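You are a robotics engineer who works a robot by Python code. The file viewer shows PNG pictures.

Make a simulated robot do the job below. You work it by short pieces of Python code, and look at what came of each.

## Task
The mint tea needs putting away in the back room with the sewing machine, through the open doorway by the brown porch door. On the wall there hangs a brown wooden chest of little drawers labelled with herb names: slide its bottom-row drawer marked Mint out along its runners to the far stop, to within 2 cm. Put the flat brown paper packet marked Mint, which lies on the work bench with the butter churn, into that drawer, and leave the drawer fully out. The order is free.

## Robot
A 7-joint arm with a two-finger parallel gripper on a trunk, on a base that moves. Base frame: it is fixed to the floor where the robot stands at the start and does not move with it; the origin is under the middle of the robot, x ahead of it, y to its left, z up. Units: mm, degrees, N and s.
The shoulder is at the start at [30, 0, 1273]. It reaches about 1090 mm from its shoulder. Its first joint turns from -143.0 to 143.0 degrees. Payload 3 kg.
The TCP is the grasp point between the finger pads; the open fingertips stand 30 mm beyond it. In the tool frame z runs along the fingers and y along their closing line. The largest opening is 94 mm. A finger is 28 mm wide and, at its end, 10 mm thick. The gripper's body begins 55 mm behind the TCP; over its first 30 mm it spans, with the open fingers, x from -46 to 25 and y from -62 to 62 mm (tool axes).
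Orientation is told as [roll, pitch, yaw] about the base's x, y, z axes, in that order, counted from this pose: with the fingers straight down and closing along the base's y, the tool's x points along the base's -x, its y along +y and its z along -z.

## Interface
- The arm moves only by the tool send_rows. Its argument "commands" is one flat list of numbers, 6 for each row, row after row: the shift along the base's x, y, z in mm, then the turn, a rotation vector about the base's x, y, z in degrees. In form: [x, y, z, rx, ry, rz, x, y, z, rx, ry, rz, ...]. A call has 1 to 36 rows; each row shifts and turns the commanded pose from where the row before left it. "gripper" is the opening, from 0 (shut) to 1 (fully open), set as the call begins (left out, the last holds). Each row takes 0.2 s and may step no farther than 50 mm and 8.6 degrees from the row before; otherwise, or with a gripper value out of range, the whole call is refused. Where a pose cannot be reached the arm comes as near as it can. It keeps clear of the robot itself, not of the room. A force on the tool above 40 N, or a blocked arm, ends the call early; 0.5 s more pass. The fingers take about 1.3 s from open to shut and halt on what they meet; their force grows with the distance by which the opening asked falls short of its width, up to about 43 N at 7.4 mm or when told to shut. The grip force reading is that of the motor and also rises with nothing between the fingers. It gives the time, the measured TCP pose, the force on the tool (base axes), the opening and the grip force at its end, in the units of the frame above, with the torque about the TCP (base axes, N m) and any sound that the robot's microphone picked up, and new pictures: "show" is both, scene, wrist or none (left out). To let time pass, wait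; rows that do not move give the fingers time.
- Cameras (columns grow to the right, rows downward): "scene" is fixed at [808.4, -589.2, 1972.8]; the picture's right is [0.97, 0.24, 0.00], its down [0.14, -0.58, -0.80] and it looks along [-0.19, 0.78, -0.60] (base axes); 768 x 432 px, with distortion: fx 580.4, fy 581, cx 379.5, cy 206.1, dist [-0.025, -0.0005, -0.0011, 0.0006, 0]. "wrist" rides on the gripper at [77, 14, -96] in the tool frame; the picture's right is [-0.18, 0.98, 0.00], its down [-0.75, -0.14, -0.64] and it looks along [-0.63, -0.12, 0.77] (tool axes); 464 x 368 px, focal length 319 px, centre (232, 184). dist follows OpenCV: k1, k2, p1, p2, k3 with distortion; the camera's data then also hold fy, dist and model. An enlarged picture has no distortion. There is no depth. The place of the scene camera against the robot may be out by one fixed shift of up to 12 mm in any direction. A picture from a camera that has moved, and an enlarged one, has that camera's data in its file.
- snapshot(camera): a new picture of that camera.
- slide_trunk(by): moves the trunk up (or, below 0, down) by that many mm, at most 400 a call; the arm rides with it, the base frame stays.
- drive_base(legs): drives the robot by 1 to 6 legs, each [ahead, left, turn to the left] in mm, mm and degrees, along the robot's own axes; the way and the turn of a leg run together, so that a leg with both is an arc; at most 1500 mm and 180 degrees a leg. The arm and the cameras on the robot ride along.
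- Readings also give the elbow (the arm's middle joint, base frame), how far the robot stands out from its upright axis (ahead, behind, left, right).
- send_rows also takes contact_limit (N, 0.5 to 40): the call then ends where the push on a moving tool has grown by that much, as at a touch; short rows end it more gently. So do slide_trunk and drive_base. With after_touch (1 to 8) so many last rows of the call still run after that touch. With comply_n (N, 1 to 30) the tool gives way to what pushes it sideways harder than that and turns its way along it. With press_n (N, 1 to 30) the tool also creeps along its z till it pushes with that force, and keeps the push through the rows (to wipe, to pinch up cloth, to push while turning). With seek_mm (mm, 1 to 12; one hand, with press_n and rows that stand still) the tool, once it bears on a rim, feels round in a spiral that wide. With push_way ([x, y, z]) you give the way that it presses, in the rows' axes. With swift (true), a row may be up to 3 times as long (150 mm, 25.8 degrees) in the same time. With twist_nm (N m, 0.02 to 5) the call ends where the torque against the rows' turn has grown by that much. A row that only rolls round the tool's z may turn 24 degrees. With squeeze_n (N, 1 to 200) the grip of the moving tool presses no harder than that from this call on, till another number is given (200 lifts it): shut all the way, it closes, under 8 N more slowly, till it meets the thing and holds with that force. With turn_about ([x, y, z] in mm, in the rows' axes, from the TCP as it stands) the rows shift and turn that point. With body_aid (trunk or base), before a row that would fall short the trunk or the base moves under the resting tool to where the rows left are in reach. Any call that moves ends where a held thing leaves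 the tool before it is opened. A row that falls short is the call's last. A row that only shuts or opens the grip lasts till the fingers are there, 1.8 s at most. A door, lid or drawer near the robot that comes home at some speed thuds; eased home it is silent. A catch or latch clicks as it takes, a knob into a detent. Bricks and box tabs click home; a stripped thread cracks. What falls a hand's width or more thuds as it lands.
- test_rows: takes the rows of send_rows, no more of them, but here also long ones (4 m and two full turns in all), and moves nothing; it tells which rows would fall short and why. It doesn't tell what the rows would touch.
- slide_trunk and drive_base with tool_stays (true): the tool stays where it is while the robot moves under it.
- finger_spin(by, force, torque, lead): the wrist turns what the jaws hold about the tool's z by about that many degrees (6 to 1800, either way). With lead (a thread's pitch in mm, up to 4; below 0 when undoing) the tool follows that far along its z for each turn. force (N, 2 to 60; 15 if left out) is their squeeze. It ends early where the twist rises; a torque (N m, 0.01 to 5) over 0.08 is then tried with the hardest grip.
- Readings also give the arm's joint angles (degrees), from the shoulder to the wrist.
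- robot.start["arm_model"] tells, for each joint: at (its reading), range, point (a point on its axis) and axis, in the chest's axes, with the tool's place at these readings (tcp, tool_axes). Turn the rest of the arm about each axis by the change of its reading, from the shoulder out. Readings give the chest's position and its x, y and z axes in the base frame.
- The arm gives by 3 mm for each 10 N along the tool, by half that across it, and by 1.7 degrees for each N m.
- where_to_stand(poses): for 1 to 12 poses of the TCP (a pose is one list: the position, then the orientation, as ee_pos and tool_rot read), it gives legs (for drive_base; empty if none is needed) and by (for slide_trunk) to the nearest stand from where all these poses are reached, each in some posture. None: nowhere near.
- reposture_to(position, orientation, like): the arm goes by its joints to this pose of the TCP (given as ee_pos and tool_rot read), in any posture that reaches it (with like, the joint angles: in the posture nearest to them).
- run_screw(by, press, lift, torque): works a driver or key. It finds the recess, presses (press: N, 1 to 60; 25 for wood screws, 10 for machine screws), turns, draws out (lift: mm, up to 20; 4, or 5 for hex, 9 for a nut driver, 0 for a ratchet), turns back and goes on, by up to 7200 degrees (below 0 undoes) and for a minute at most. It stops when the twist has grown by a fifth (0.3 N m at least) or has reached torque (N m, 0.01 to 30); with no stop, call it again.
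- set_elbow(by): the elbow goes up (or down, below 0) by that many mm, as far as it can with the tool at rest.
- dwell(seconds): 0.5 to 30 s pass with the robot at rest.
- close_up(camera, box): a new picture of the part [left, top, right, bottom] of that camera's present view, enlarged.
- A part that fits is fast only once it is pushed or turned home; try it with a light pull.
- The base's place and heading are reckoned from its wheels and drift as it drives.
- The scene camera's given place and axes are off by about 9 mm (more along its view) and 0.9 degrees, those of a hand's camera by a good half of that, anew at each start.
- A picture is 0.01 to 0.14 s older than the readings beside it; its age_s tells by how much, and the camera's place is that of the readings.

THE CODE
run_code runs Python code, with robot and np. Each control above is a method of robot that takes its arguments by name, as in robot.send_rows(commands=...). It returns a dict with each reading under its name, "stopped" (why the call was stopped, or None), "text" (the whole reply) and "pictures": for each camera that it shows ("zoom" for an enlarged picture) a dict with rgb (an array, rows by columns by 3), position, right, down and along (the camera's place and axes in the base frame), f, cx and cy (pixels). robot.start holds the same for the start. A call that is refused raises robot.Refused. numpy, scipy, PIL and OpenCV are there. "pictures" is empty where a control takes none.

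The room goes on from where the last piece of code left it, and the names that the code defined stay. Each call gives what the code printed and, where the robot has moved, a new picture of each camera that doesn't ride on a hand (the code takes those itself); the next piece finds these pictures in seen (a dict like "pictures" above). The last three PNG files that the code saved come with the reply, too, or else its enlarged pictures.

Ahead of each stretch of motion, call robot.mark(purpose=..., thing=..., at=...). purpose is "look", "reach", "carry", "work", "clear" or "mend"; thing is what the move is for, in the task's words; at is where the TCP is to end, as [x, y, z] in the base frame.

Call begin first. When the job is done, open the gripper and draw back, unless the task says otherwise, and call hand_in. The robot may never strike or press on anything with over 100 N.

Request:
begin()

```text
The code runs in /workdir/runs/start0.
time_s: 0.0
ee_pos: [360.7, -157.5, 1651.9]
tool_rot: [0.0, 0.1, 0.0]
force: [0.4, -0.9, -0.5]
torque: [-0.02, -0.02, -0.01]
finger_gap: 93.9
grip_force: 0.1
joint angles: [19.1, 1.7, 2.9, 14.7, -6.5, 38.6, -22.5]
elbow: [151.8, -73.9, 1859.3]
trunk travel left (down, up): [-364.0, 26.0]
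robot x, y, heading: [-3.2, -1.6, -0.3]
stands out: [428.0, 296.0, 256.0, 265.0]
chest position: [2.1, -0.6, 1357.3]
chest axes: [[1.0, 0.0, -0.0012], [0.0, 1.0, 0.0002], [0.0012, -0.0002, 1.0]]
at 0 s; pictures: scene
```

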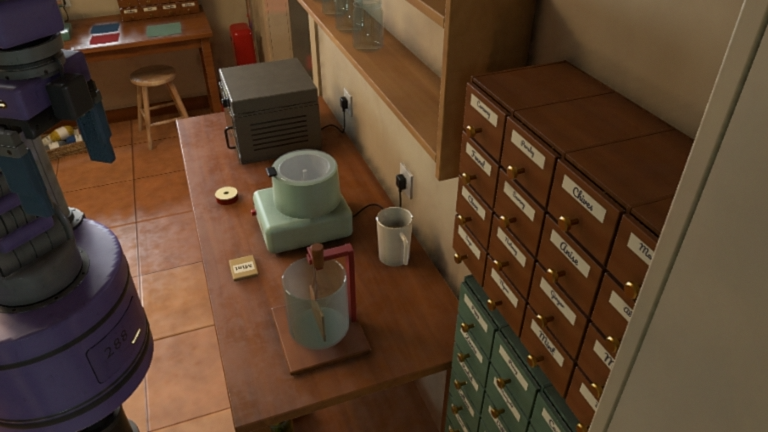

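```python
from PIL import Image
s=robot.start
for k,v in s.items():
    if k not in('pictures',): print(k, v)
for c,p in s['pictures'].items():
    print(c,{k:v for k,v in p.items() if k!='rgb'})
r=robot.snapshot(camera='wrist')
print(r['text'])
p=r['pictures']['wrist']; print({k:v for k,v in p.items() if k!='rgb'})
Image.fromarray(p['rgb']).resize((928,736),Image.LANCZOS).save('w.png')
Image.fromarray(s['pictures']['scene']['rgb']).resize((1536,864),Image.LANCZOS).save('s.png')
```

```text
stopped None
text time_s: 0.0
ee_pos: [360.7, -157.5, 1651.9]
tool_rot: [0.0, 0.1, 0.0]
force: [0.4, -0.9, -0.5]
torque: [-0.02, -0.02, -0.01]
finger_gap: 93.9
grip_force: 0.1
joint angles: [19.1, 1.7, 2.9, 14.7, -6.5, 38.6, -22.5]
elbow: [151.8, -73.9, 1859.3]
trunk travel left (down, up): [-364.0, 26.0]
robot x, y, heading: [-3.2, -1.6, -0.3]
stands out: [428.0, 296.0, 256.0, 265.0]
chest position: [2.1, -0.6, 1357.3]
chest axes: [[1.0, 0.0, -0.0012], [0.0, 1.0, 0.0002], [0.0012, -0.0002, 1.0]]
time_s 0.0
ee_pos [360.7, -157.5, 1651.9]
tool_rot [0.0, 0.1, 0.0]
force [0.4, -0.9, -0.5]
torque [-0.02, -0.02, -0.01]
finger_gap 93.9
grip_force 0.1
joint angles [19.1, 1.7, 2.9, 14.7, -6.5, 38.6, -22.5]
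elbow [151.8, -73.9, 1859.3]
trunk travel left (down, up) [-364.0, 26.0]
robot x, y, heading [-3.2, -1.6, -0.3]
stands out [428.0, 296.0, 256.0, 265.0]
chest position [2.1, -0.6, 1357.3]
chest axes [[1.0, 0.0, -0.0012], [0.0, 1.0, 0.0002], [0.0012, -0.0002, 1.0]]
arm_model {'at': [19.13, 1.72, 2.92, 14.72, -6.46, 38.61, -22.48], 'range': [[-141.0, 141.0], [-24.0, 37.0], [-36.0, 36.0], [-17.0, 37.0], [-164.0, 164.0], [-39.0, 39.0], [-172.0, 172.0]], 'point': [[28.4, 0.2, -84.1], [33.9, -1.7, 137.1], [44.2, -9.0, 272.9], [148.8, -71.5, 504.4], [205.5, -95.0, 534.1], [356.9, -157.6, 492.5], [357.0, -157.6, 432.5]], 'axis': [[0.0012, -0.0002, -1.0], [0.9831, 2.8344, 0.0007], [1.8821, -0.6528, -0.1773], [1.3381, 3.7475, 0.407], [0.8312, -0.3442, 0.4365], [1.147, 2.7721, 0.0016], [0.0012, 0.0001, -1.0]], 'slides': [False, False, False, False, False, False, False], 'tcp': [357.2, -157.6, 297.5], 'tool_axes': [[-1.0, 0.0, -0.0012], [0.0, 1.0, 0.0001], [0.0012, 0.0001, -1.0]]}
scene {'position': array([ 808.4, -589.2, 1972.8]), 'right': array([0.9713, 0.2378, 0.    ]), 'down': array([ 0.1424, -0.5816, -0.8009]), 'along': array([-0.1905,  0.778 , -0.5988]), 'f': 580.4, 'cx': 379.5, 'cy': 206.1, 'fy': 581.0, 'dist': array([-0.025 , -0.0005, -0.0011,  0.0006,  0.    ]), 'model': 'radial', 'age_s': 0.108}
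wrist {'position': array([ 286.6, -144. , 1749.9]), 'right': array([ 0.1838,  0.983 , -0.0019]), 'down': array([ 0.7541, -0.1397,  0.6417]), 'along': array([ 0.6306, -0.1195, -0.7669]), 'f': 318.7, 'cx': 232.0, 'cy': 184.0, 'age_s': 0.037}
taken
{'position': array([ 286.6, -144. , 1749.9]), 'right': array([ 0.1838,  0.983 , -0.0019]), 'down': array([ 0.7541, -0.1397,  0.6417]), 'along': array([ 0.6306, -0.1195, -0.7669]), 'f': 318.7, 'cx': 232.0, 'cy': 184.0, 'age_s': 0.037}
at 0 s; pictures: w.png, s.png
```

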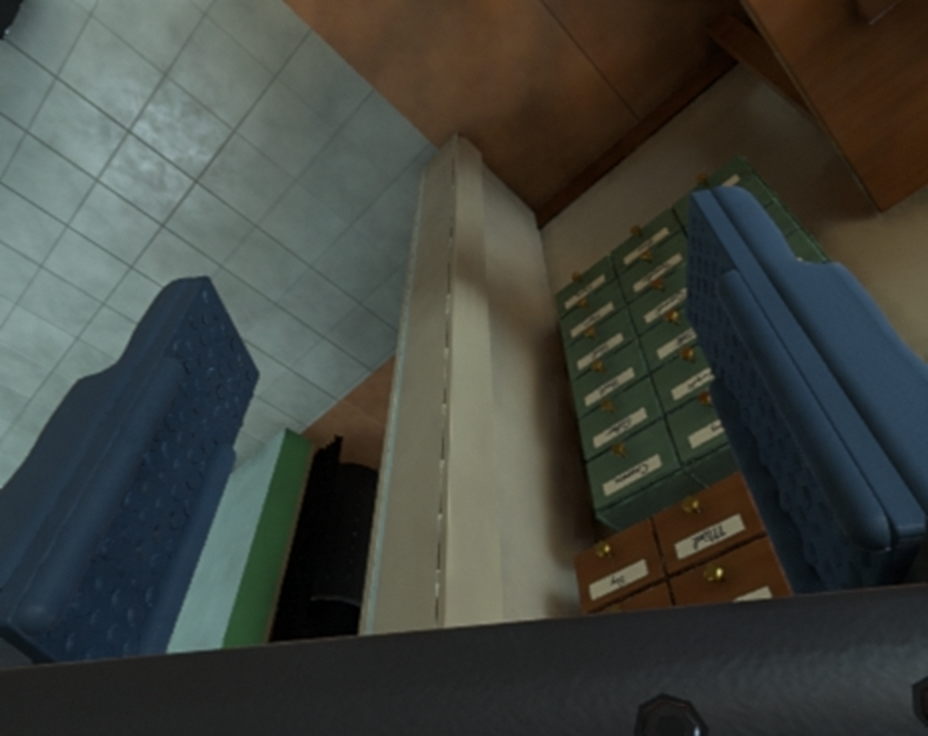

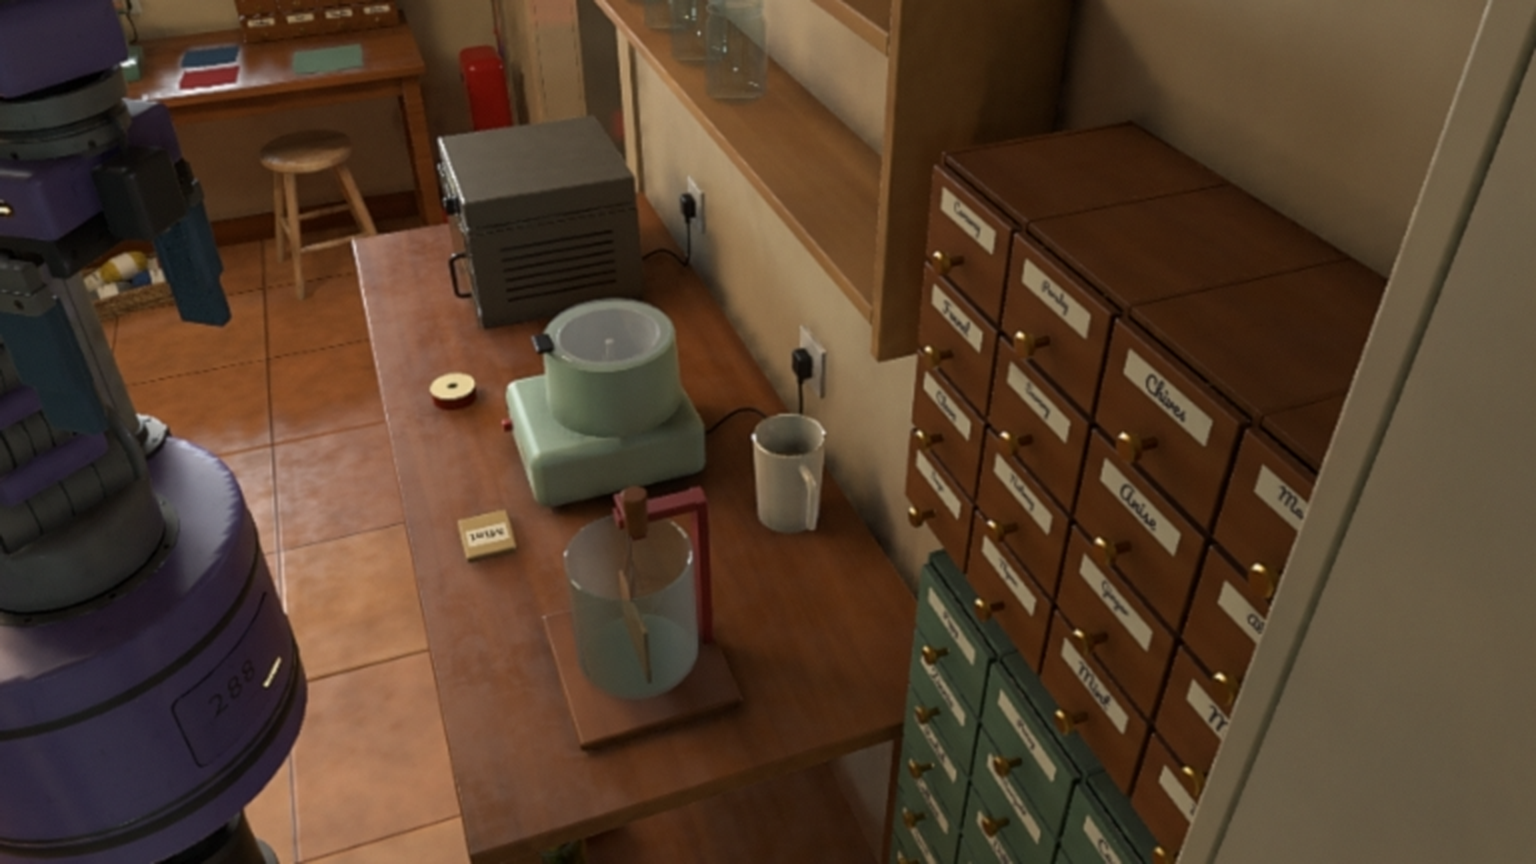

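```python
import cv2
def cu(cam,box,name):
    r=robot.close_up(camera=cam,box=box)
    p=r['pictures']['zoom']
    Image.fromarray(p['rgb']).save(name)
    print(name,p['rgb'].shape,{k:v for k,v in p.items() if k!='rgb'})
    return p
W0=p
S0=s['pictures']['scene']
z1=cu('scene',[440,220,640,432],'z1.png')
z2=cu('scene',[200,230,300,305],'z2.png')
z3=cu('wrist',[270,210,410,320],'z3.png')
```

```text
z1.png (435, 768, 3) {'position': array([ 808.4, -589.2, 1972.8]), 'right': array([0.9713, 0.2378, 0.    ]), 'down': array([ 0.1424, -0.5816, -0.8009]), 'along': array([-0.1905,  0.778 , -0.5988]), 'f': 1179.5, 'cx': 55.4, 'cy': -28.3, 'age_s': 0.108}
z2.png (435, 768, 3) {'position': array([ 808.4, -589.2, 1972.8]), 'right': array([0.9713, 0.2378, 0.    ]), 'down': array([ 0.1424, -0.5816, -0.8009]), 'along': array([-0.1905,  0.778 , -0.5988]), 'f': 3352.1, 'cx': 1134.2, 'cy': -138.1, 'age_s': 0.108}
z3.png (368, 464, 3) {'position': array([ 286.6, -144. , 1749.9]), 'right': array([ 0.1838,  0.983 , -0.0019]), 'down': array([ 0.7541, -0.1397,  0.6417]), 'along': array([ 0.6306, -0.1195, -0.7669]), 'f': 1056.3, 'cx': -125.9, 'cy': -84.5, 'age_s': 0.037}
at 0 s; pictures: z1.png, z2.png, z3.png
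```

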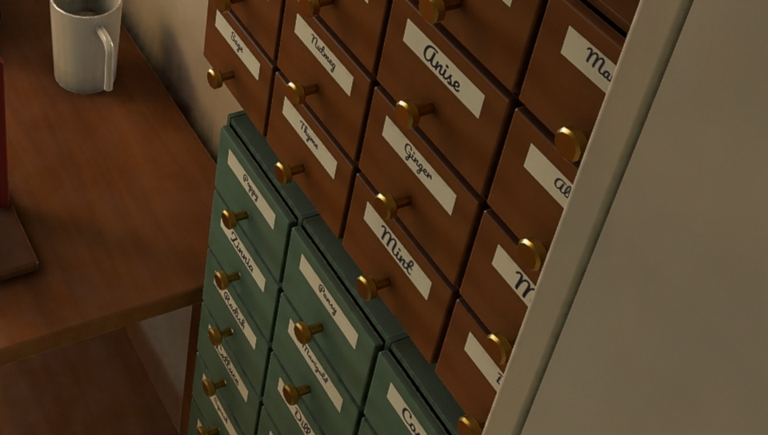

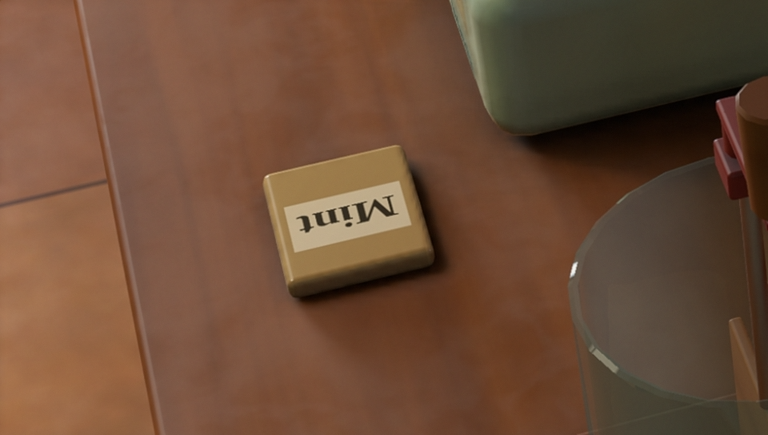

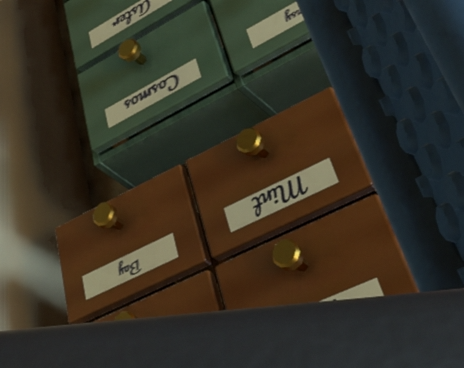

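```python
def ray(p,u,v):
    if 'dist' in p and p.get('dist') is not None:
        K=np.array([[p['f'],0,p['cx']],[0,p.get('fy',p['f']),p['cy']],[0,0,1]])
        x,y=cv2.undistortPoints(np.array([[[u,v]]],float),K,np.array(p['dist']))[0,0]
    else:
        x=(u-p['cx'])/p['f']; y=(v-p['cy'])/p['f']
    d=np.array(p['along'])+x*np.array(p['right'])+y*np.array(p['down'])
    return np.array(p['position'],float),d/np.linalg.norm(d)
def tri(*obs):
    A=np.zeros((3,3));b=np.zeros(3);R=[]
    for p,u,v in obs:
        o,d=ray(p,u,v);M=np.eye(3)-np.outer(d,d);A+=M;b+=M@o;R.append((o,M))
    X=np.linalg.solve(A,b)
    return X.round(1),[round(float(np.linalg.norm(M@(X-o))),1) for o,M in R]
def onz(p,u,v,z):
    o,d=ray(p,u,v);return (o+d*(z-o[2])/d[2]).round(1)
def proj(p,X):
    d=np.array(X,float)-p['position'];z=d@p['along']
    x=d@p['right']/z;y=d@p['down']/z
    if p.get('dist') is not None:
        k1,k2,p1,p2,k3=p['dist'];r2=x*x+y*y;k=1+k1*r2+k2*r2*r2
        x,y=x*k+2*p1*x*y+p2*(r2+2*x*x),y*k+p1*(r2+2*y*y)+2*p2*x*y
    return np.array([p['cx']+p['f']*x,p['cy']+p.get('fy',p['f'])*y])
for n,a,b in [('knob',(365,288),(249,141)),('TL',(359,173),(373,190)),('TR',(459,291),(213,262)),('BL',(342,240),(332,88)),('BR',(432,362),(187,165)),('ginger',(384,206),(287,254)),('bay',(467,428),(104,214))]:
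    print(n,tri((z1,*a),(z3,*b)))
z4=cu('scene',[505,290,605,410],'z4.png')
z5=cu('wrist',[300,0,464,130],'z5.png')
z6=cu('scene',[200,300,470,432],'z6.png')
```

```text
knob (array([ 897.3,   -7.1, 1293.3]), [8.4, 8.4])
TL (array([ 882.5,   51.5, 1349.4]), [9.8, 9.8])
TR (array([ 949.6,  -42.8, 1349.3]), [7.7, 7.7])
BL (array([ 881.2,   53.8, 1270.1]), [7.8, 7.8])
BR (array([ 947.2,  -43.1, 1271.9]), [7.9, 7.9])
ginger (array([ 896.3,   -7.3, 1379.7]), [8.7, 8.7])
bay (array([ 963.5, -106.9, 1295.3]), [7.1, 7.1])
z4.png (435, 768, 3) {'position': array([ 808.4, -589.2, 1972.8]), 'right': array([0.9713, 0.2378, 0.    ]), 'down': array([ 0.1424, -0.5816, -0.8009]), 'along': array([-0.1905,  0.778 , -0.5988]), 'f': 2081.3, 'cx': -248.6, 'cy': -301.4, 'age_s': 0.108}
z5.png (368, 464, 3) {'position': array([ 286.6, -144. , 1749.9]), 'right': array([ 0.1838,  0.983 , -0.0019]), 'down': array([ 0.7541, -0.1397,  0.6417]), 'along': array([ 0.6306, -0.1195, -0.7669]), 'f': 901.7, 'cx': -192.4, 'cy': 520.6, 'age_s': 0.037}
z6.png (435, 768, 3) {'position': array([ 808.4, -589.2, 1972.8]), 'right': array([0.9713, 0.2378, 0.    ]), 'down': array([ 0.1424, -0.5816, -0.8009]), 'along': array([-0.1905,  0.778 , -0.5988]), 'f': 1639.4, 'cx': 511.1, 'cy': -218.3, 'age_s': 0.108}
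at 0 s; pictures: z4.png, z5.png, z6.png
```

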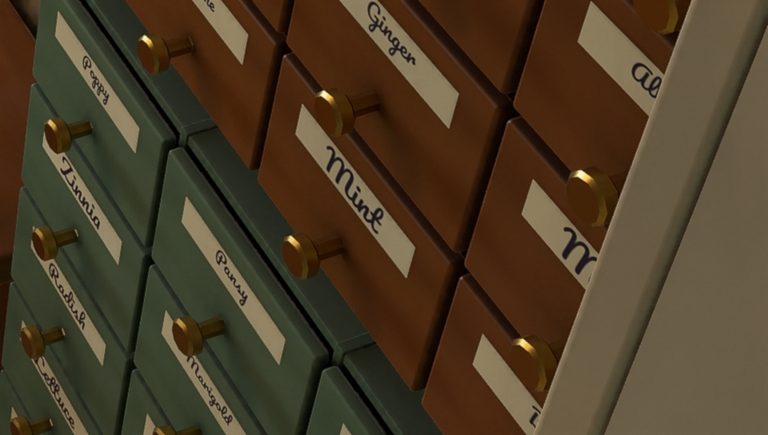

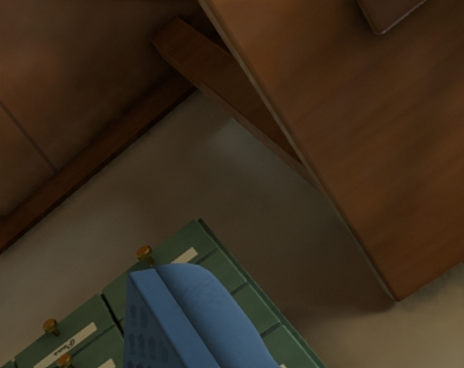

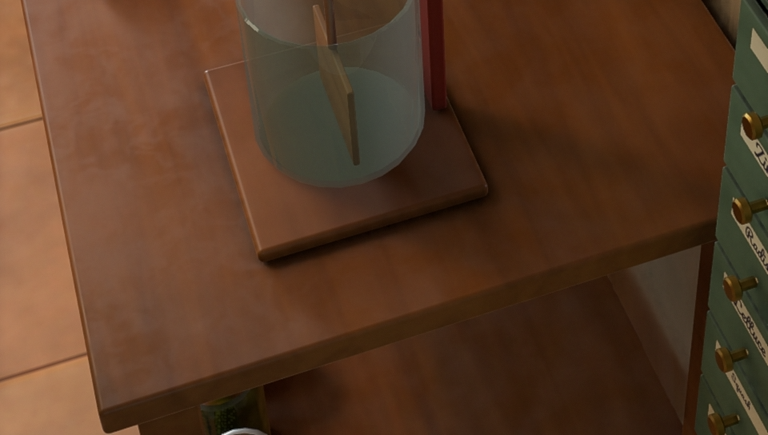

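```python
print('churn corner',tri((z6,486,192),(z5,380,33)))
def ang(a,b): d=np.array(b)-np.array(a);return np.degrees(np.arctan2(d[1],d[0])).round(1),np.linalg.norm(d).round(1)
for z in (850,900,950):
    print('z',z)
    c=[onz(z2,*q,z+14) for q in [(264,176),(401,145),(435,252),(291,285)]]
    print('packet',c,[ang(c[i],c[(i+1)%4]) for i in range(4)])
    a=onz(z6,100,414,z);b=onz(S0,177,120,z);c=onz(z6,715,222,z)
    print('bench',a,b,c,ang(a,b),ang(a,c))
    print('bench wrist',onz(z5,398,300,z),onz(z5,205,0,z),ang(onz(z5,205,0,z),onz(z5,398,300,z)))
for n,q in [('jamb foot',(229,67)),('corner',(270,114)),('thresh',(143,0)),('thresh2',(219,73)),('skirt',(360,27)),('skirt0',(268,106))]:
    print(n,onz(W0,*q,0))
print(ang(onz(W0,143,0,0),onz(W0,219,73,0)),ang(onz(W0,268,106,0),onz(W0,360,27,0)))
# chest top edge
print(ang(onz(S0,470,78,1620),onz(S0,627,210,1620)), onz(S0,470,78,1620),onz(S0,565,61,1620),ang(onz(S0,470,78,1620),onz(S0,565,61,1620)))
z7=cu('scene',[0,0,200,230],'z7.png')
z8=cu('wrist',[130,0,330,160],'z8.png')
z9=cu('scene',[400,0,768,230],'z9.png')
```

```text
churn corner (array([565.5, 331.7, 816.4]), [9.6, 9.6])
z 850
packet [array([102. , 499.7, 864. ]), array([158. , 536.9, 864. ]), array([205.1, 469.5, 864. ]), array([148. , 432.3, 864. ])] [(np.float64(33.6), np.float64(67.2)), (np.float64(-55.1), np.float64(82.2)), (np.float64(-146.9), np.float64(68.1)), (np.float64(124.3), np.float64(81.6))]
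bench [339.4  21.9 850. ] [-483.1 1238.7  850. ] [765.  309.4 850. ] (np.float64(124.1), np.float64(1468.7)) (np.float64(34.0), np.float64(513.6))
bench wrist [837.6 399.1 850. ] [505.  167.8 850. ] (np.float64(34.8), np.float64(405.1))
z 900
packet [array([133.8, 450.6, 914. ]), array([187.3, 486.2, 914. ]), array([232.3, 421.7, 914. ]), array([177.8, 386.2, 914. ])] [(np.float64(33.6), np.float64(64.3)), (np.float64(-55.1), np.float64(78.6)), (np.float64(-146.9), np.float64(65.0)), (np.float64(124.3), np.float64(78.0))]
bench [360.3  -5.3 900. ] [-425.6 1157.3  900. ] [766.9 269.4 900. ] (np.float64(124.1), np.float64(1403.3)) (np.float64(34.0), np.float64(490.7))
bench wrist [807.  368.9 900. ] [492.9 150.5 900. ] (np.float64(34.8), np.float64(382.6))
z 950
packet [array([165.7, 401.5, 964. ]), array([216.7, 435.4, 964. ]), array([259.5, 374. , 964. ]), array([207.6, 340.2, 964. ])] [(np.float64(33.6), np.float64(61.2)), (np.float64(-55.1), np.float64(74.8)), (np.float64(-146.9), np.float64(61.9)), (np.float64(124.4), np.float64(74.3))]
bench [381.2 -32.5 950. ] [-368.1 1075.9  950. ] [768.9 229.4 950. ] (np.float64(124.1), np.float64(1337.9)) (np.float64(34.0), np.float64(467.9))
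bench wrist [776.4 338.7 950. ] [480.7 133.2 950. ] (np.float64(34.8), np.float64(360.1))
jamb foot [ 901.1 -279.2    0. ]
corner [1224.8  -89.3    0. ]
thresh [ 508.1 -626.3    0. ]
thresh2 [ 923.5 -340.    -0. ]
skirt [824.2 411.6   0. ]
skirt0 [1170.5  -95.3    0. ]
(np.float64(34.6), np.float64(504.5)) (np.float64(124.3), np.float64(613.9))
(np.float64(-55.5), np.float64(336.7)) [ 749.6  199.4 1620. ] [ 883.9  296.5 1620. ] (np.float64(35.9), np.float64(165.7))
z7.png (435, 768, 3) {'position': array([ 808.4, -589.2, 1972.8]), 'right': array([0.9713, 0.2378, 0.    ]), 'down': array([ 0.1424, -0.5816, -0.8009]), 'along': array([-0.1905,  0.778 , -0.5988]), 'f': 1084.3, 'cx': 762.5, 'cy': 389.5, 'age_s': 0.108}
z8.png (368, 464, 3) {'position': array([ 286.6, -144. , 1749.9]), 'right': array([ 0.1838,  0.983 , -0.0019]), 'down': array([ 0.7541, -0.1397,  0.6417]), 'along': array([ 0.6306, -0.1195, -0.7669]), 'f': 733.0, 'cx': 236.6, 'cy': 423.2, 'age_s': 0.037}
z9.png (435, 768, 3) {'position': array([ 808.4, -589.2, 1972.8]), 'right': array([0.9713, 0.2378, 0.    ]), 'down': array([ 0.1424, -0.5816, -0.8009]), 'along': array([-0.1905,  0.778 , -0.5988]), 'f': 1085.5, 'cx': 4.4, 'cy': 389.4, 'age_s': 0.108}
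at 0 s; pictures: z7.png, z8.png, z9.png
```

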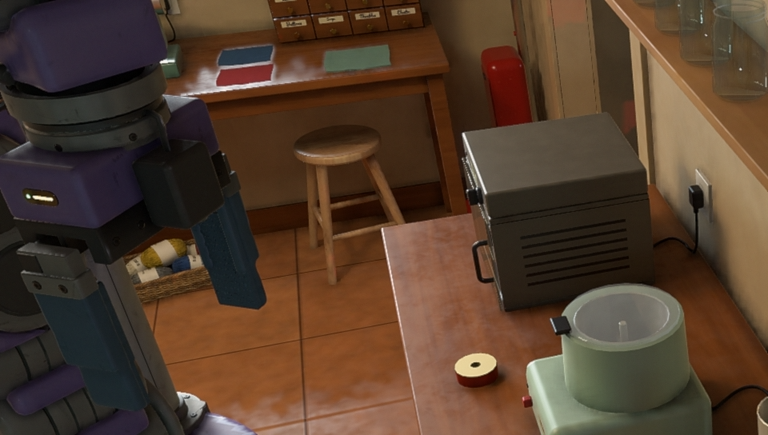

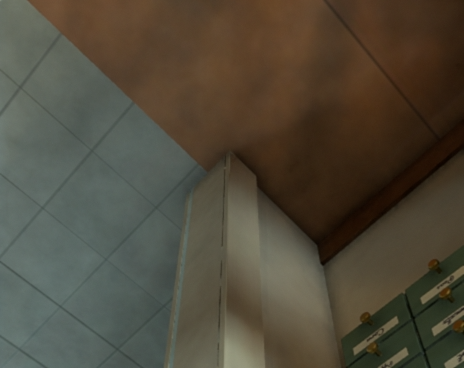

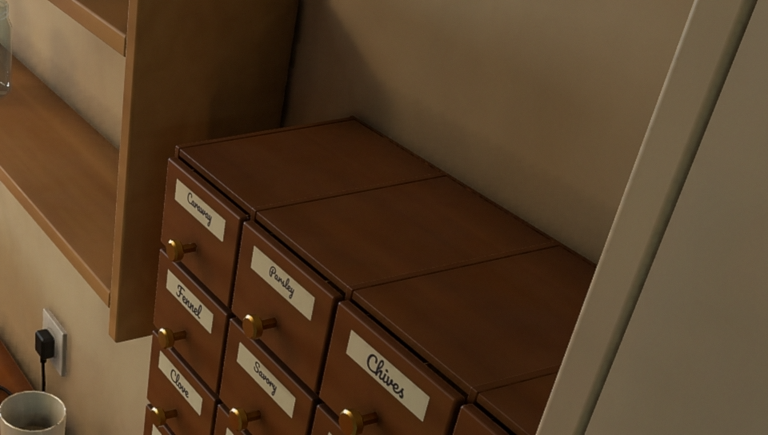

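```python
from scipy.spatial.transform import Rotation as Rot
TH=34.5
def UV(th=None):
    t=np.radians(TH if th is None else th);return np.array([np.cos(t),np.sin(t),0]),np.array([-np.sin(t),np.cos(t),0])
U,V=UV();Z=np.array([0,0,1.])
def B(u,v,z): return u*U+v*V+z*Z
def Rm(X): X=np.array(X,float);return np.array([X@U,X@V,X[2]]).round(1)
R0=np.diag([-1.,1,-1])
def RT(rpy): return Rot.from_euler('xyz',rpy,degrees=True).as_matrix()@R0
print('wheel',onz(W0,5,10,50),onz(W0,5,10,200))
print('packet',[Rm(onz(z2,*q,815)) for q in [(264,176),(401,145),(435,252),(291,285)]])
print('churn base',[Rm(onz(z6,*q,815)) for q in [(206,71),(260,253),(486,190)]])
print('bench',Rm(onz(z6,100,414,800)),Rm(onz(z5,398,300,800)),Rm(onz(z6,715,222,800)))
def P(u,v,z,r,p,y): return [*B(u,v,z).round(1).tolist(),r,p,y]
knob=P(722,-514,1298,0,-70,TH);pulled=P(590,-514,1298,0,-70,TH);pre=P(640,-514,1325,0,-70,TH)
pick=P(402,360,832,0,-12,TH+90);pickup=P(402,340,960,0,-12,TH+90)
place=P(680,-514,1312,0,-12,TH);placeup=P(660,-514,1420,0,-12,TH)
for n,ps in [('knob',[knob,pulled,pre]),('pick',[pick,pickup]),('place',[place,placeup]),('all',[knob,pulled,pre,pick,pickup,place,placeup])]:
    r=robot.where_to_stand(poses=ps);print(n,r['text'])
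z10=cu('wrist',[0,0,80,64],'z10.png')
```

```text
wheel [  420.6 -1276.4    50. ] [  408.8 -1176.5   200. ]
packet [array([368.7, 411.4, 815. ]), array([438.8, 410.3, 815. ]), array([439.4, 324.4, 815. ]), array([368.3, 326.1, 815. ])]
churn base [array([445.4, 176.9, 815. ]), array([443.5, -46.5, 815. ]), array([646.6, -51.5, 815. ])]
bench [ 290.3 -139.9  800. ] [ 958.7 -138.   800. ] [ 826.8 -144.3  800. ]
knob legs: []
by: 0.0
pick legs: []
by: 0.0
place legs: [[150.0, -150.0, 0.0], [0.0, 0.0, -15.0]]
by: 0.0
all legs: [[150.0, -75.0, 0.0], [0.0, 0.0, 30.0]]
by: 0.0
z10.png (368, 464, 3) {'position': array([ 286.6, -144. , 1749.9]), 'right': array([ 0.1838,  0.983 , -0.0019]), 'down': array([ 0.7541, -0.1397,  0.6417]), 'along': array([ 0.6306, -0.1195, -0.7669]), 'f': 1832.6, 'cx': 1334.0, 'cy': 1058.0, 'age_s': 0.037}
at 0 s; pictures: scene, z10.png
```

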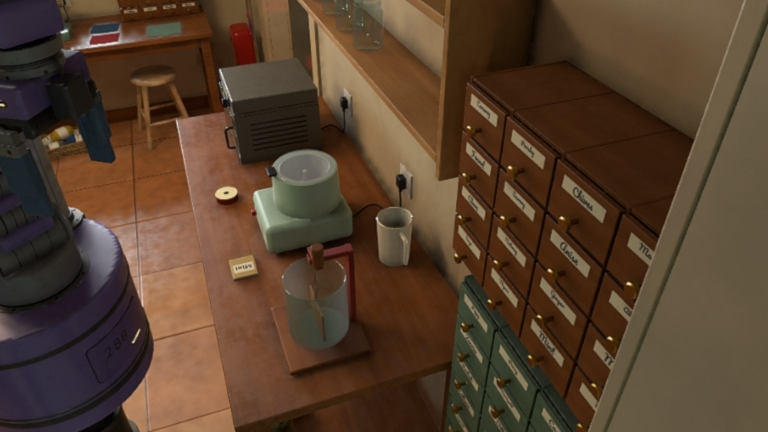

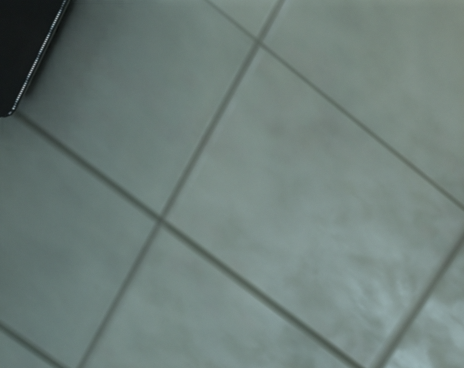

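```python
from scipy.optimize import least_squares
AM=s['arm_model'];q0=np.array(AM['at']);PT=np.array(AM['point']);AX=np.array(AM['axis']);RG=np.array(AM['range'])
def fk(q,chest=np.array([2.1,-0.6,1355.]),head=0):
    R=Rot.from_euler('z',head,degrees=True).as_matrix();t=np.array(chest,float);pts=[]
    for i in range(7):
        pts.append(R@PT[i]+t)
        Ri=Rot.from_rotvec(AX[i]*np.radians(q[i]-q0[i])).as_matrix()
        t=t+R@(PT[i]-Ri@PT[i]);R=R@Ri
    return R@np.array(AM['tcp'])+t,R@np.array(AM['tool_axes']).T,np.array(pts)
def ik(pose,chest,head=0,qi=None):
    qi=q0 if qi is None else qi
    Rt=RT(pose[3:])
    def f(q):
        p,R,_=fk(q,chest,head)
        return np.r_[p-pose[:3],300*Rot.from_matrix(R@Rt.T).as_rotvec(),0.5*(q-qi)/(RG[:,1]-RG[:,0])*4]
    r=least_squares(f,np.clip(qi,RG[:,0]+.1,RG[:,1]-.1),bounds=(RG[:,0],RG[:,1]))
    return r.x,np.linalg.norm(r.fun[:6])
np.set_printoptions(suppress=True,linewidth=160,precision=3)
for su,sv in [(0,0),(-10,-150),(-10,-220),(-10,-300),(30,-380)]:
    print('stand',su,sv)
    for n,ps,cz in [('pre',pre,1355),('knob',knob,1355),('pulled',pulled,1355),('pick',pick,1355),('pick',pick,1150),('place',place,1355),('placeup',placeup,1355)]:
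        q,e=ik(np.array(ps),B(su,sv,cz));print('  ',n,cz,q.round(0),round(e,1))
```

```text
stand 0 0
   pre 1355 [ 12.  28.   7.  -1.  61.  20. -71.] 51.3
   knob 1355 [  7.  29.   6.  -2.  55.  18. -63.] 107.2
   pulled 1355 [ 16.  29.   7.   0.  66.  22. -79.] 27.9
   pick 1355 [-77.  37.   1.   1.  11.  18. -55.] 74.1
   pick 1150 [-67.  29.  -5.   8.  12.  17. -54.] 0.0
   place 1355 [  3.  25.   2.  -4.   7.  32. -38.] 144.0
   placeup 1355 [  4.  22.   2.  -4.   7.  35. -38.] 137.3
stand -10 -150
   pre 1355 [  -8.   24.   17.   13.   83.   16. -122.] 0.0
   knob 1355 [ -2.  29.   5.  -2.  54.  17. -59.] 28.7
   pulled 1355 [ -10.   24.   23.   17.   88.   17. -144.] 0.0
   pick 1355 [-87.  37.   1.  -2.   8.  19. -42.] 147.7
   pick 1150 [-87.  33.   1.  -4.   8.  27. -40.] 47.0
   place 1355 [ -7.  25.   1.  -4.   5.  34. -28.] 79.2
   placeup 1355 [ -6.  22.   2.  -4.   5.  37. -28.] 72.4
stand -10 -220
   pre 1355 [ -34.   22.   34.   13.   71.   15. -125.] 0.0
   knob 1355 [ -1.  28.   3.   2.  64.  13. -73.] 0.0
   pulled 1355 [ -28.   22.   36.   20.   90.   15. -163.] 0.0
   pick 1355 [ -89.   37.    2.   12.  139.    2. -172.] 202.7
   pick 1150 [ -83.   31.   -2.   16.  140.   -0. -172.] 128.2
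   place 1355 [-12.  25.   1.  -4.   4.  34. -23.] 52.6
   placeup 1355 [-12.  22.   1.  -4.   4.  38. -23.] 45.8
stand -10 -300
   pre 1355 [ -39.   21.   36.   21.  105.   13. -172.] 14.2
   knob 1355 [ -43.   26.   28.    7.   76.   13. -102.] 0.0
   pulled 1355 [-20.  21.   4.  20. -36. -11.  19.] 0.0
   pick 1355 [ -93.   36.    2.   12.  143.    1. -172.] 250.8
   pick 1150 [ -88.   31.   -2.   14.  146.   -1. -172.] 173.1
   place 1355 [-18.  25.   1.  -4.   3.  35. -17.] 28.6
   placeup 1355 [-18.  22.   1.  -4.   3.  39. -17.] 21.6
stand 30 -380
   pre 1355 [-29.  19.   6.  21. -24. -11.   9.] 0.0
   knob 1355 [-24.  22.  -2.  15. -24.  -6.  23.] 0.0
   pulled 1355 [-30.  20.  10.  23. -24. -15.   1.] 0.0
   pick 1355 [ -99.   36.    2.   11.  149.    1. -172.] 287.9
   pick 1150 [ -96.   31.   -1.   13.  151.   -2. -172.] 208.0
   place 1355 [-23.  21.  -0.   5.   2.  29. -11.] 0.0
   placeup 1355 [-22.  17.  -0.   6.   3.  31. -11.] 0.0
at 0 s; pictures: none, as the robot has not moved
```

```python
cur={'p':np.array(s['ee_pos']),'R':RT(s['tool_rot'])}
def row(p0,R0_,pose):
    return [*(np.array(pose[:3])-p0),*Rot.from_matrix(RT(pose[3:])@R0_.T).as_rotvec(degrees=True)]
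def test(poses,start=None):
    p,R=(cur['p'],cur['R']) if start is None else start;c=[]
    for ps in poses:
        c+=row(p,R,ps);p=np.array(ps[:3]);R=RT(ps[3:])
    r=robot.test_rows(commands=[float(x) for x in c]);print(r['text']);return r
test([pre,knob,pulled]);print()
test([pre,knob]);print()
test([P(250,100,1400,0,0,60),pickup,pick]);print()
test([placeup,place])
print(fk(q0))
```

```text
every row is in reach

every row is in reach

would fall short: row 2 (row 2: the arm would meet the robot's body; short by 82.0 mm and 10.0 degrees; another posture of the arm reaches the last pose; with body_aid the robot looks for a place from which the rows are in reach)

would fall short: row 1, 2 (row 1: joint 6 at its end (1 is at the shoulder); short by 135.0 mm and 9.0 degrees; no clear posture reaches the last pose from here; it does with the base 100.0 mm ahead and 0.0 to the left; it does with the tool turned by [-3.0, -15.0, -2.0] degrees about the base axes; with body_aid the robot looks for a place from which the rows are in reach)
(array([ 359.3, -158.2, 1652.5]), array([[-1.   ,  0.   ,  0.001],
       [ 0.   ,  1.   ,  0.   ],
       [-0.001,  0.   , -1.   ]]), array([[  30.5,   -0.4, 1270.9],
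       [  36. ,   -2.3, 1492.1],
       [  46.3,   -9.6, 1627.9],
       [ 150.9,  -72.1, 1859.4],
       [ 207.6,  -95.6, 1889.1],
       [ 359. , -158.2, 1847.5],
       [ 359.1, -158.2, 1787.5]]))
at 0 s; pictures: scene
```

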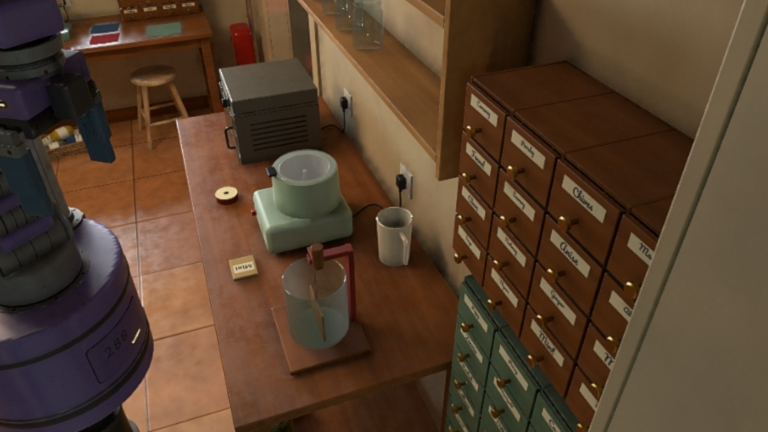

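```python
from scipy.spatial.transform import Slerp
from scipy.interpolate import PchipInterpolator
LOG=[]
def upd(r):
    cur['p']=np.array(r['ee_pos'],float);cur['R']=RT(r['tool_rot']);cur['r']=r;LOG.append(r)
    return r
def rows_for(poses,step=35,astep=6,nmin=3,start=None):
    p0,Rs=(cur['p'],cur['R']) if start is None else start
    ps=np.array([p0]+[q[:3] for q in poses],float)
    Rs=Rot.from_matrix(np.array([Rs]+[RT(q[3:]) for q in poses]))
    seg=[max(np.linalg.norm(ps[i+1]-ps[i])/step,np.degrees((Rs[i+1]*Rs[i].inv()).magnitude())/astep,1e-3) for i in range(len(poses))]
    T=np.r_[0,np.cumsum(seg)]
    fp=PchipInterpolator(T,ps) if len(poses)>1 else (lambda t:ps[0]+np.outer(t/T[-1],ps[1]-ps[0]))
    fr=Slerp(T,Rs)
    n=max(nmin,int(np.ceil(T[-1]))+2)
    while True:
        w=np.ones(n);
        if n>=5: w[0]=w[-1]=.33;w[1]=w[-2]=.7
        elif n>=3: w[0]=w[-1]=.6
        t=np.clip(np.r_[0,np.cumsum(w)]/w.sum()*T[-1],0,T[-1])
        X=fp(t);Q=fr(t)
        rows=np.c_[np.diff(X,axis=0),(Q[1:]*Q[:-1].inv()).as_rotvec(degrees=True)]
        if np.linalg.norm(rows[:,:3],axis=1).max()<49 and np.linalg.norm(rows[:,3:],axis=1).max()<8.4: return rows
        n+=1
def flat(rows): return [float(x) for x in np.array(rows).ravel()]
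def go(poses,step=35,astep=6,nmin=3,check=True,**kw):
    rows=rows_for(poses,step,astep,nmin)
    assert len(rows)<=36,len(rows)
    if check:
        t=robot.test_rows(commands=flat(rows))['text']
        if 'every row' not in t: print('NOT MOVED',t);return None
    r=upd(robot.send_rows(commands=flat(rows),**kw));print(len(rows),'rows;',r['text']);print('room',Rm(cur['p']));return r
def snap(cam,name=None,k=2):
    p=robot.snapshot(camera=cam)['pictures'][cam]
    if name: Image.fromarray(p['rgb']).resize((p['rgb'].shape[1]*k,p['rgb'].shape[0]*k),Image.LANCZOS).save(name)
    return p
pre=P(630,-514,1322,0,-72,TH)
robot.mark(purpose='reach',thing='knob of the drawer marked Mint',at=B(718,-514,1298).round().tolist())
r=go([pre],step=40,gripper=0.52)
W1=snap('wrist','w.png');S1=snap('scene')
z11=cu('scene',[380,270,620,432],'z11.png')
```

```text
17 rows; time_s: 4.7
ee_pos: [810.5, -66.8, 1324.0]
tool_rot: [0.5, -72.2, 34.1]
force: [-0.4, 0.3, -0.3]
torque: [0.05, 0.01, 0.01]
finger_gap: 48.6
grip_force: 0.0
joint angles: [-21.5, 22.2, 31.4, 10.0, 61.7, 19.4, -111.1]
elbow: [429.6, -127.4, 1501.9]
joints allow a turn about the tool's z of: [300.0, -70.0]
trunk travel left (down, up): [-364.0, 26.0]
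robot x, y, heading: [-3.2, -1.6, -0.3]
stands out: [856.0, 295.0, 256.0, 265.0]
chest position: [4.0, -0.9, 1356.9]
chest axes: [[1.0, 0.0, -0.0029], [0.0, 1.0, 0.0002], [0.0029, -0.0002, 1.0]]
room [ 630.1 -514.1 1324. ]
z11.png (435, 768, 3) {'position': array([ 808.4, -589.2, 1972.8]), 'right': array([0.971, 0.238, 0.   ]), 'down': array([ 0.142, -0.582, -0.801]), 'along': array([-0.191,  0.778, -0.599]), 'f': 1540.4, 'cx': 61.6, 'cy': -169.6, 'age_s': 0.106}
at 5 s; pictures: scene, w.png, z11.png
```

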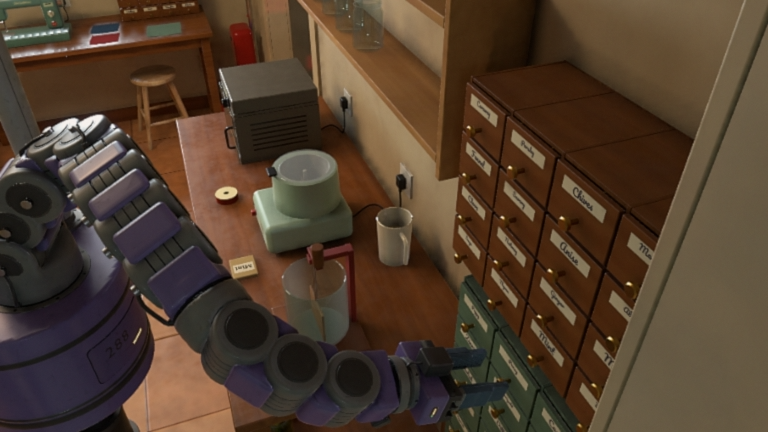

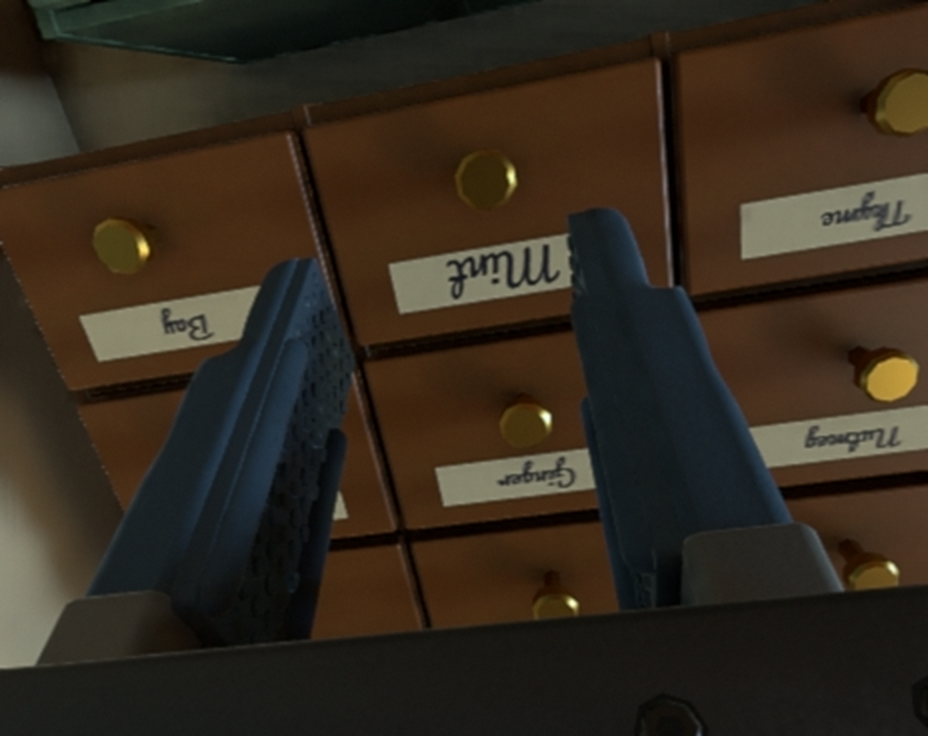

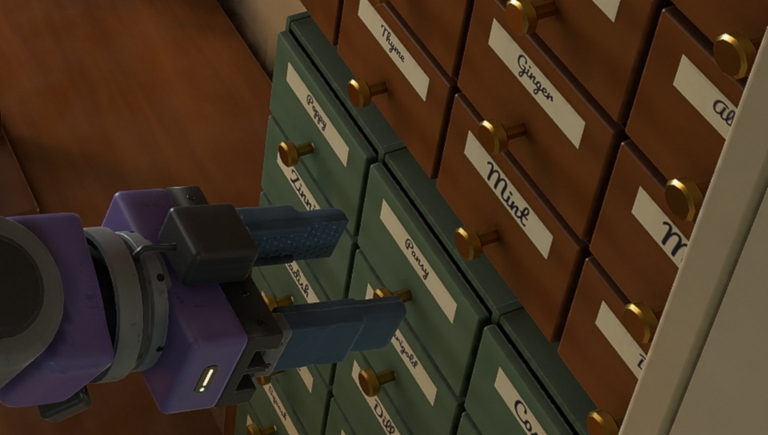

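```python
POSE0=(np.array(s['ee_pos']),RT(s['tool_rot']));POSE1=(cur['p'].copy(),cur['R'].copy())
z12=cu('wrist',[135,15,355,190],'z12.png')
z13=cu('scene',[440,335,560,415],'z13.png')
for nm,im in (('z12',z12),('z3',z3)):
    Image.fromarray(im['rgb']).resize((928,736),Image.LANCZOS).save(nm+'.png')
```

```text
z12.png (368, 464, 3) {'position': array([ 707.4, -120.6, 1281.2]), 'right': array([-0.511,  0.841,  0.179]), 'down': array([-0.232, -0.336,  0.913]), 'along': array([0.827, 0.425, 0.367]), 'f': 670.2, 'cx': 204.7, 'cy': 355.4, 'age_s': 0.035}
z13.png (435, 768, 3) {'position': array([ 808.4, -589.2, 1972.8]), 'right': array([0.971, 0.238, 0.   ]), 'down': array([ 0.142, -0.582, -0.801]), 'along': array([-0.191,  0.778, -0.599]), 'f': 3113.1, 'cx': -265.2, 'cy': -692.1, 'age_s': 0.106}
at 5 s; pictures: z13.png, z12.png, z3.png
```

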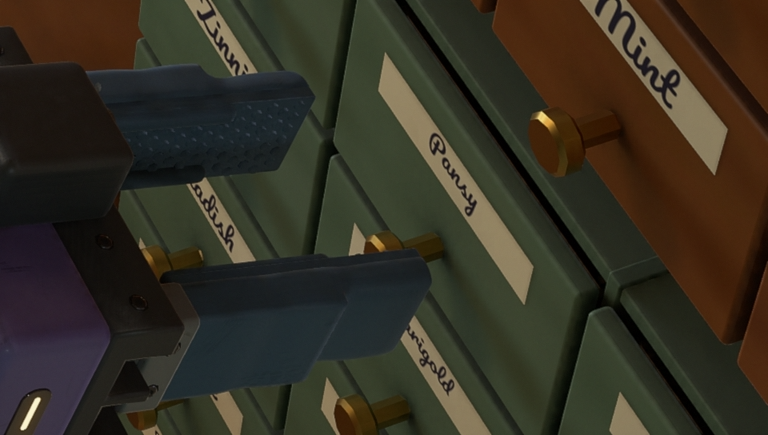

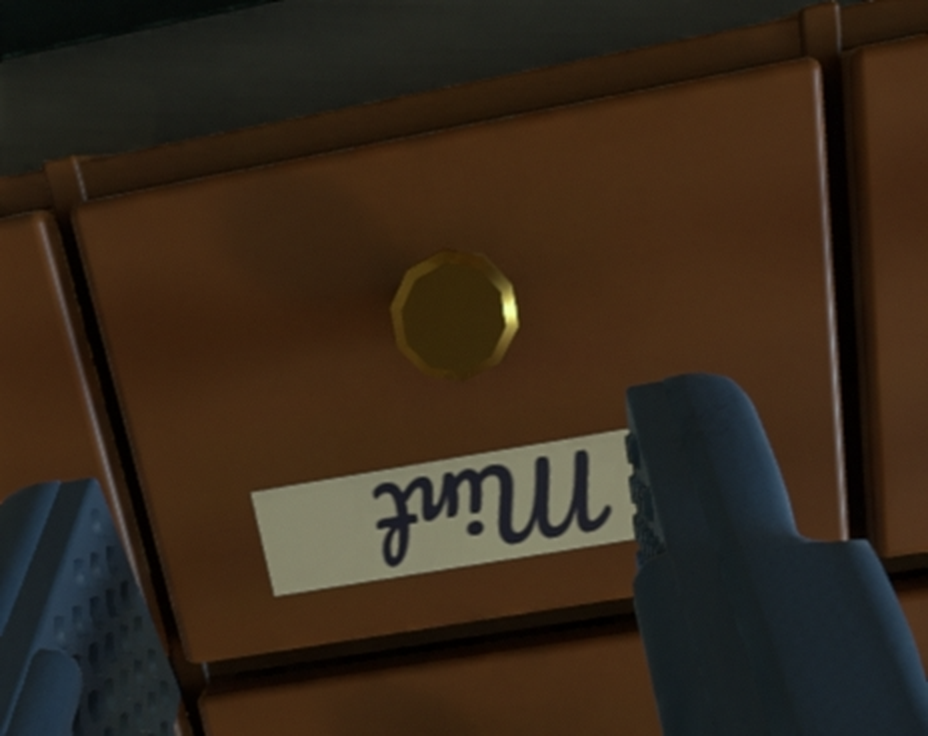

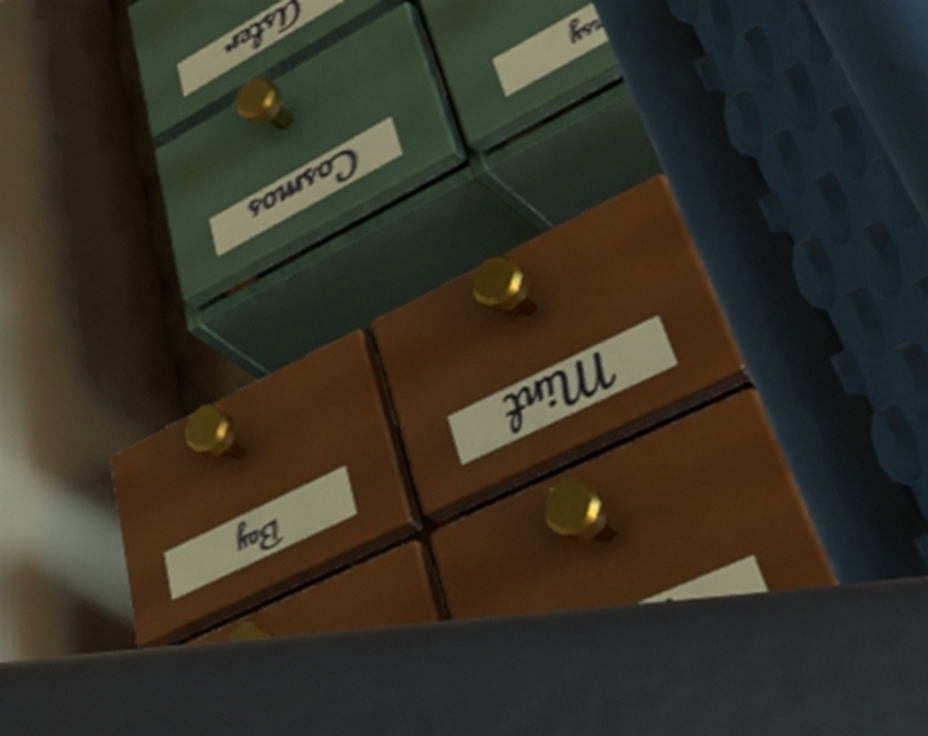

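```python
def h(u,v): return (u/2,v/2)
def kind(p): return 's' if abs(p['position'][2]-1972.8)<1 else 'w'
def corr(p,x=None):
    x=CAL if x is None else x
    d=x[0:6] if kind(p)=='s' else x[6:12]
    M=np.array([p['right'],p['down'],p['along']]).T
    M2=M@Rot.from_rotvec(d[3:],degrees=True).as_matrix()
    q={k:v for k,v in p.items()};q['position']=p['position']+M@d[:3];q['right'],q['down'],q['along']=M2.T
    return q
OBS={
'k_mint':[(z3,*h(496,282)),(z12,*h(453,315)),(z13,544,145)],
'l_mint_b-':[(z3,*h(447,416)),(z12,*h(250,492)),(z13,716,175)],
'l_mint_t-':[(z3,*h(462,465)),(z12,*h(274,597)),(z13,728,129)],
'l_mint_b+':[(z3,*h(658,316)),(z4,295,134)],
'l_mint_t+':[(z3,*h(678,364)),(z4,302,103)],
'k_ginger':[(z3,*h(571,509)),(W1,*h(526,426)),(z4,326,113)],
'k_bay':[(z3,*h(206,428)),(W1,*h(119,246))],
'l_gin_b+':[(z3,*h(754,556)),(z1,382,136)],
'l_gin_b-':[(W1,*h(435,467)),(z4,452,128)],
'l_gin_t-':[(W1,*h(444,507)),(z4,459,94)],
'l_bay_b+':[(z3,*h(346,465)),(z4,472,366)],
'l_bay_t+':[(z3,*h(357,514)),(z4,482,334)],
'l_bay_b-':[(z3,*h(164,551)),(W1,*h(79,316))],
'l_bay_t-':[(z3,*h(172,600)),(W1,*h(98,362))],
'k_thyme':[(W1,*h(908,102)),(z4,146,54)],
'l_thy_b-':[(W1,*h(741,205)),(z4,243,65)],
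'l_thy_t-':[(W1,*h(742,259)),(z4,249,36)],
'k_nutmeg':[(W1,*h(890,377)),(z1,291,94)],
'churn':[(z6,486,190),(z5,380,33)],
}
KNOWN=[(z13,296,133,POSE1[0]+POSE1[1]@np.array([0,24.3,30]),1.5),(z13,411,318,POSE1[0]+POSE1[1]@np.array([0,-32,30]),2.5)]
def ba(extra=None):
    names=list(OBS)
    X0=np.array([tri(*OBS[n])[0] for n in names])
    def f(x):
        X=dict(zip(names,x[15:].reshape(-1,3)));res=[]
        res+=list(x[0:3]/9)+list(x[3:6]/0.6)+list(x[6:9]/3)+list(x[9:12]/0.35)
        Uu,Vv=UV(x[12]);cc={}
        def C(p):
            if id(p) not in cc: cc[id(p)]=corr(p,x)
            return cc[id(p)]
        for n in names:
            for p,u,v in OBS[n]:
                q=C(p);dist=np.linalg.norm(X[n]-q['position'])
                res+=list((proj(q,X[n])-[u,v])/p['f']*dist/(0.4+dist*0.001))
            if n[:2]=='l_': res.append((X[n]@Uu-x[13])/0.3)
            if n[:2]=='k_': res.append((X[n]@Uu-x[14])/0.3)
        for g in (['l_mint_b-','l_mint_b+','l_bay_b+','l_bay_b-','l_thy_b-'],['l_mint_t-','l_mint_t+','l_bay_t+','l_bay_t-','l_thy_t-'],['k_mint','k_bay','k_thyme']):
            zs=np.array([X[n][2] for n in g]);res+=list((zs-zs.mean())/0.3)
        for p,u,v,Y,sg in KNOWN:
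            q=C(p);dist=np.linalg.norm(Y-q['position'])
            res+=list((proj(q,Y)-[u,v])/p['f']*dist/sg)
        for p,a,b,ax in LINES:
            q=C(p);n=np.cross(ray(q,*a)[1],ray(q,*b)[1]);n/=np.linalg.norm(n)
            res.append(n@{'u':Uu,'v':Vv,'z':Z}[ax]/0.004)
        if extra: res+=extra(X,x)
        return np.array(res)
    r=least_squares(f,np.r_[np.zeros(12),34.5,757,735,X0.ravel()])
    print('cost',r.cost,len(r.fun),'cal',r.x[:15].round(2))
    return r.x[:12],r.x[12],dict(zip(names,r.x[15:].reshape(-1,3)))
LINES=[(z6,(22,0),(101,414),'v'),(S0,(470,78),(627,210),'v'),(W0,(143,0),(219,73),'u'),(z6,(107,431),(715,240),'u'),(z5,(199,0),(397,302),'u')]
CAL,th,XX=ba()
for n,X in XX.items(): print(n,Rm(X))
```

```text
cost 17.651613928001588 136 cal [ -0.63  -5.7    6.47   0.44  -0.31  -0.19   1.77  -1.5   10.79  -0.09  -0.37  -0.05  34.55 742.76 722.25]
k_mint [ 722.7 -509.2 1303.9]
l_mint_b- [ 743.2 -548.1 1328. ]
l_mint_t- [ 743.2 -548.  1346.4]
l_mint_b+ [ 743.2 -471.  1328. ]
l_mint_t+ [ 743.2 -470.8 1346.4]
k_ginger [ 722.7 -509.  1387.8]
k_bay [ 722.8 -628.4 1303.8]
l_gin_b+ [ 743.2 -470.9 1411.3]
l_gin_b- [ 743.3 -548.1 1411.4]
l_gin_t- [ 743.2 -548.1 1430. ]
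l_bay_b+ [ 743.3 -588.8 1327.9]
l_bay_t+ [ 743.3 -588.8 1346.3]
l_bay_b- [ 743.3 -667.2 1327.9]
l_bay_t- [ 743.3 -667.3 1346.3]
k_thyme [ 722.6 -390.7 1303.8]
l_thy_b- [ 743.1 -429.1 1328. ]
l_thy_t- [ 743.1 -429.2 1346.3]
k_nutmeg [ 722.5 -390.4 1387.2]
churn [634.3 -66.3 865.6]
at 5 s; pictures: none, as the robot has not moved
```

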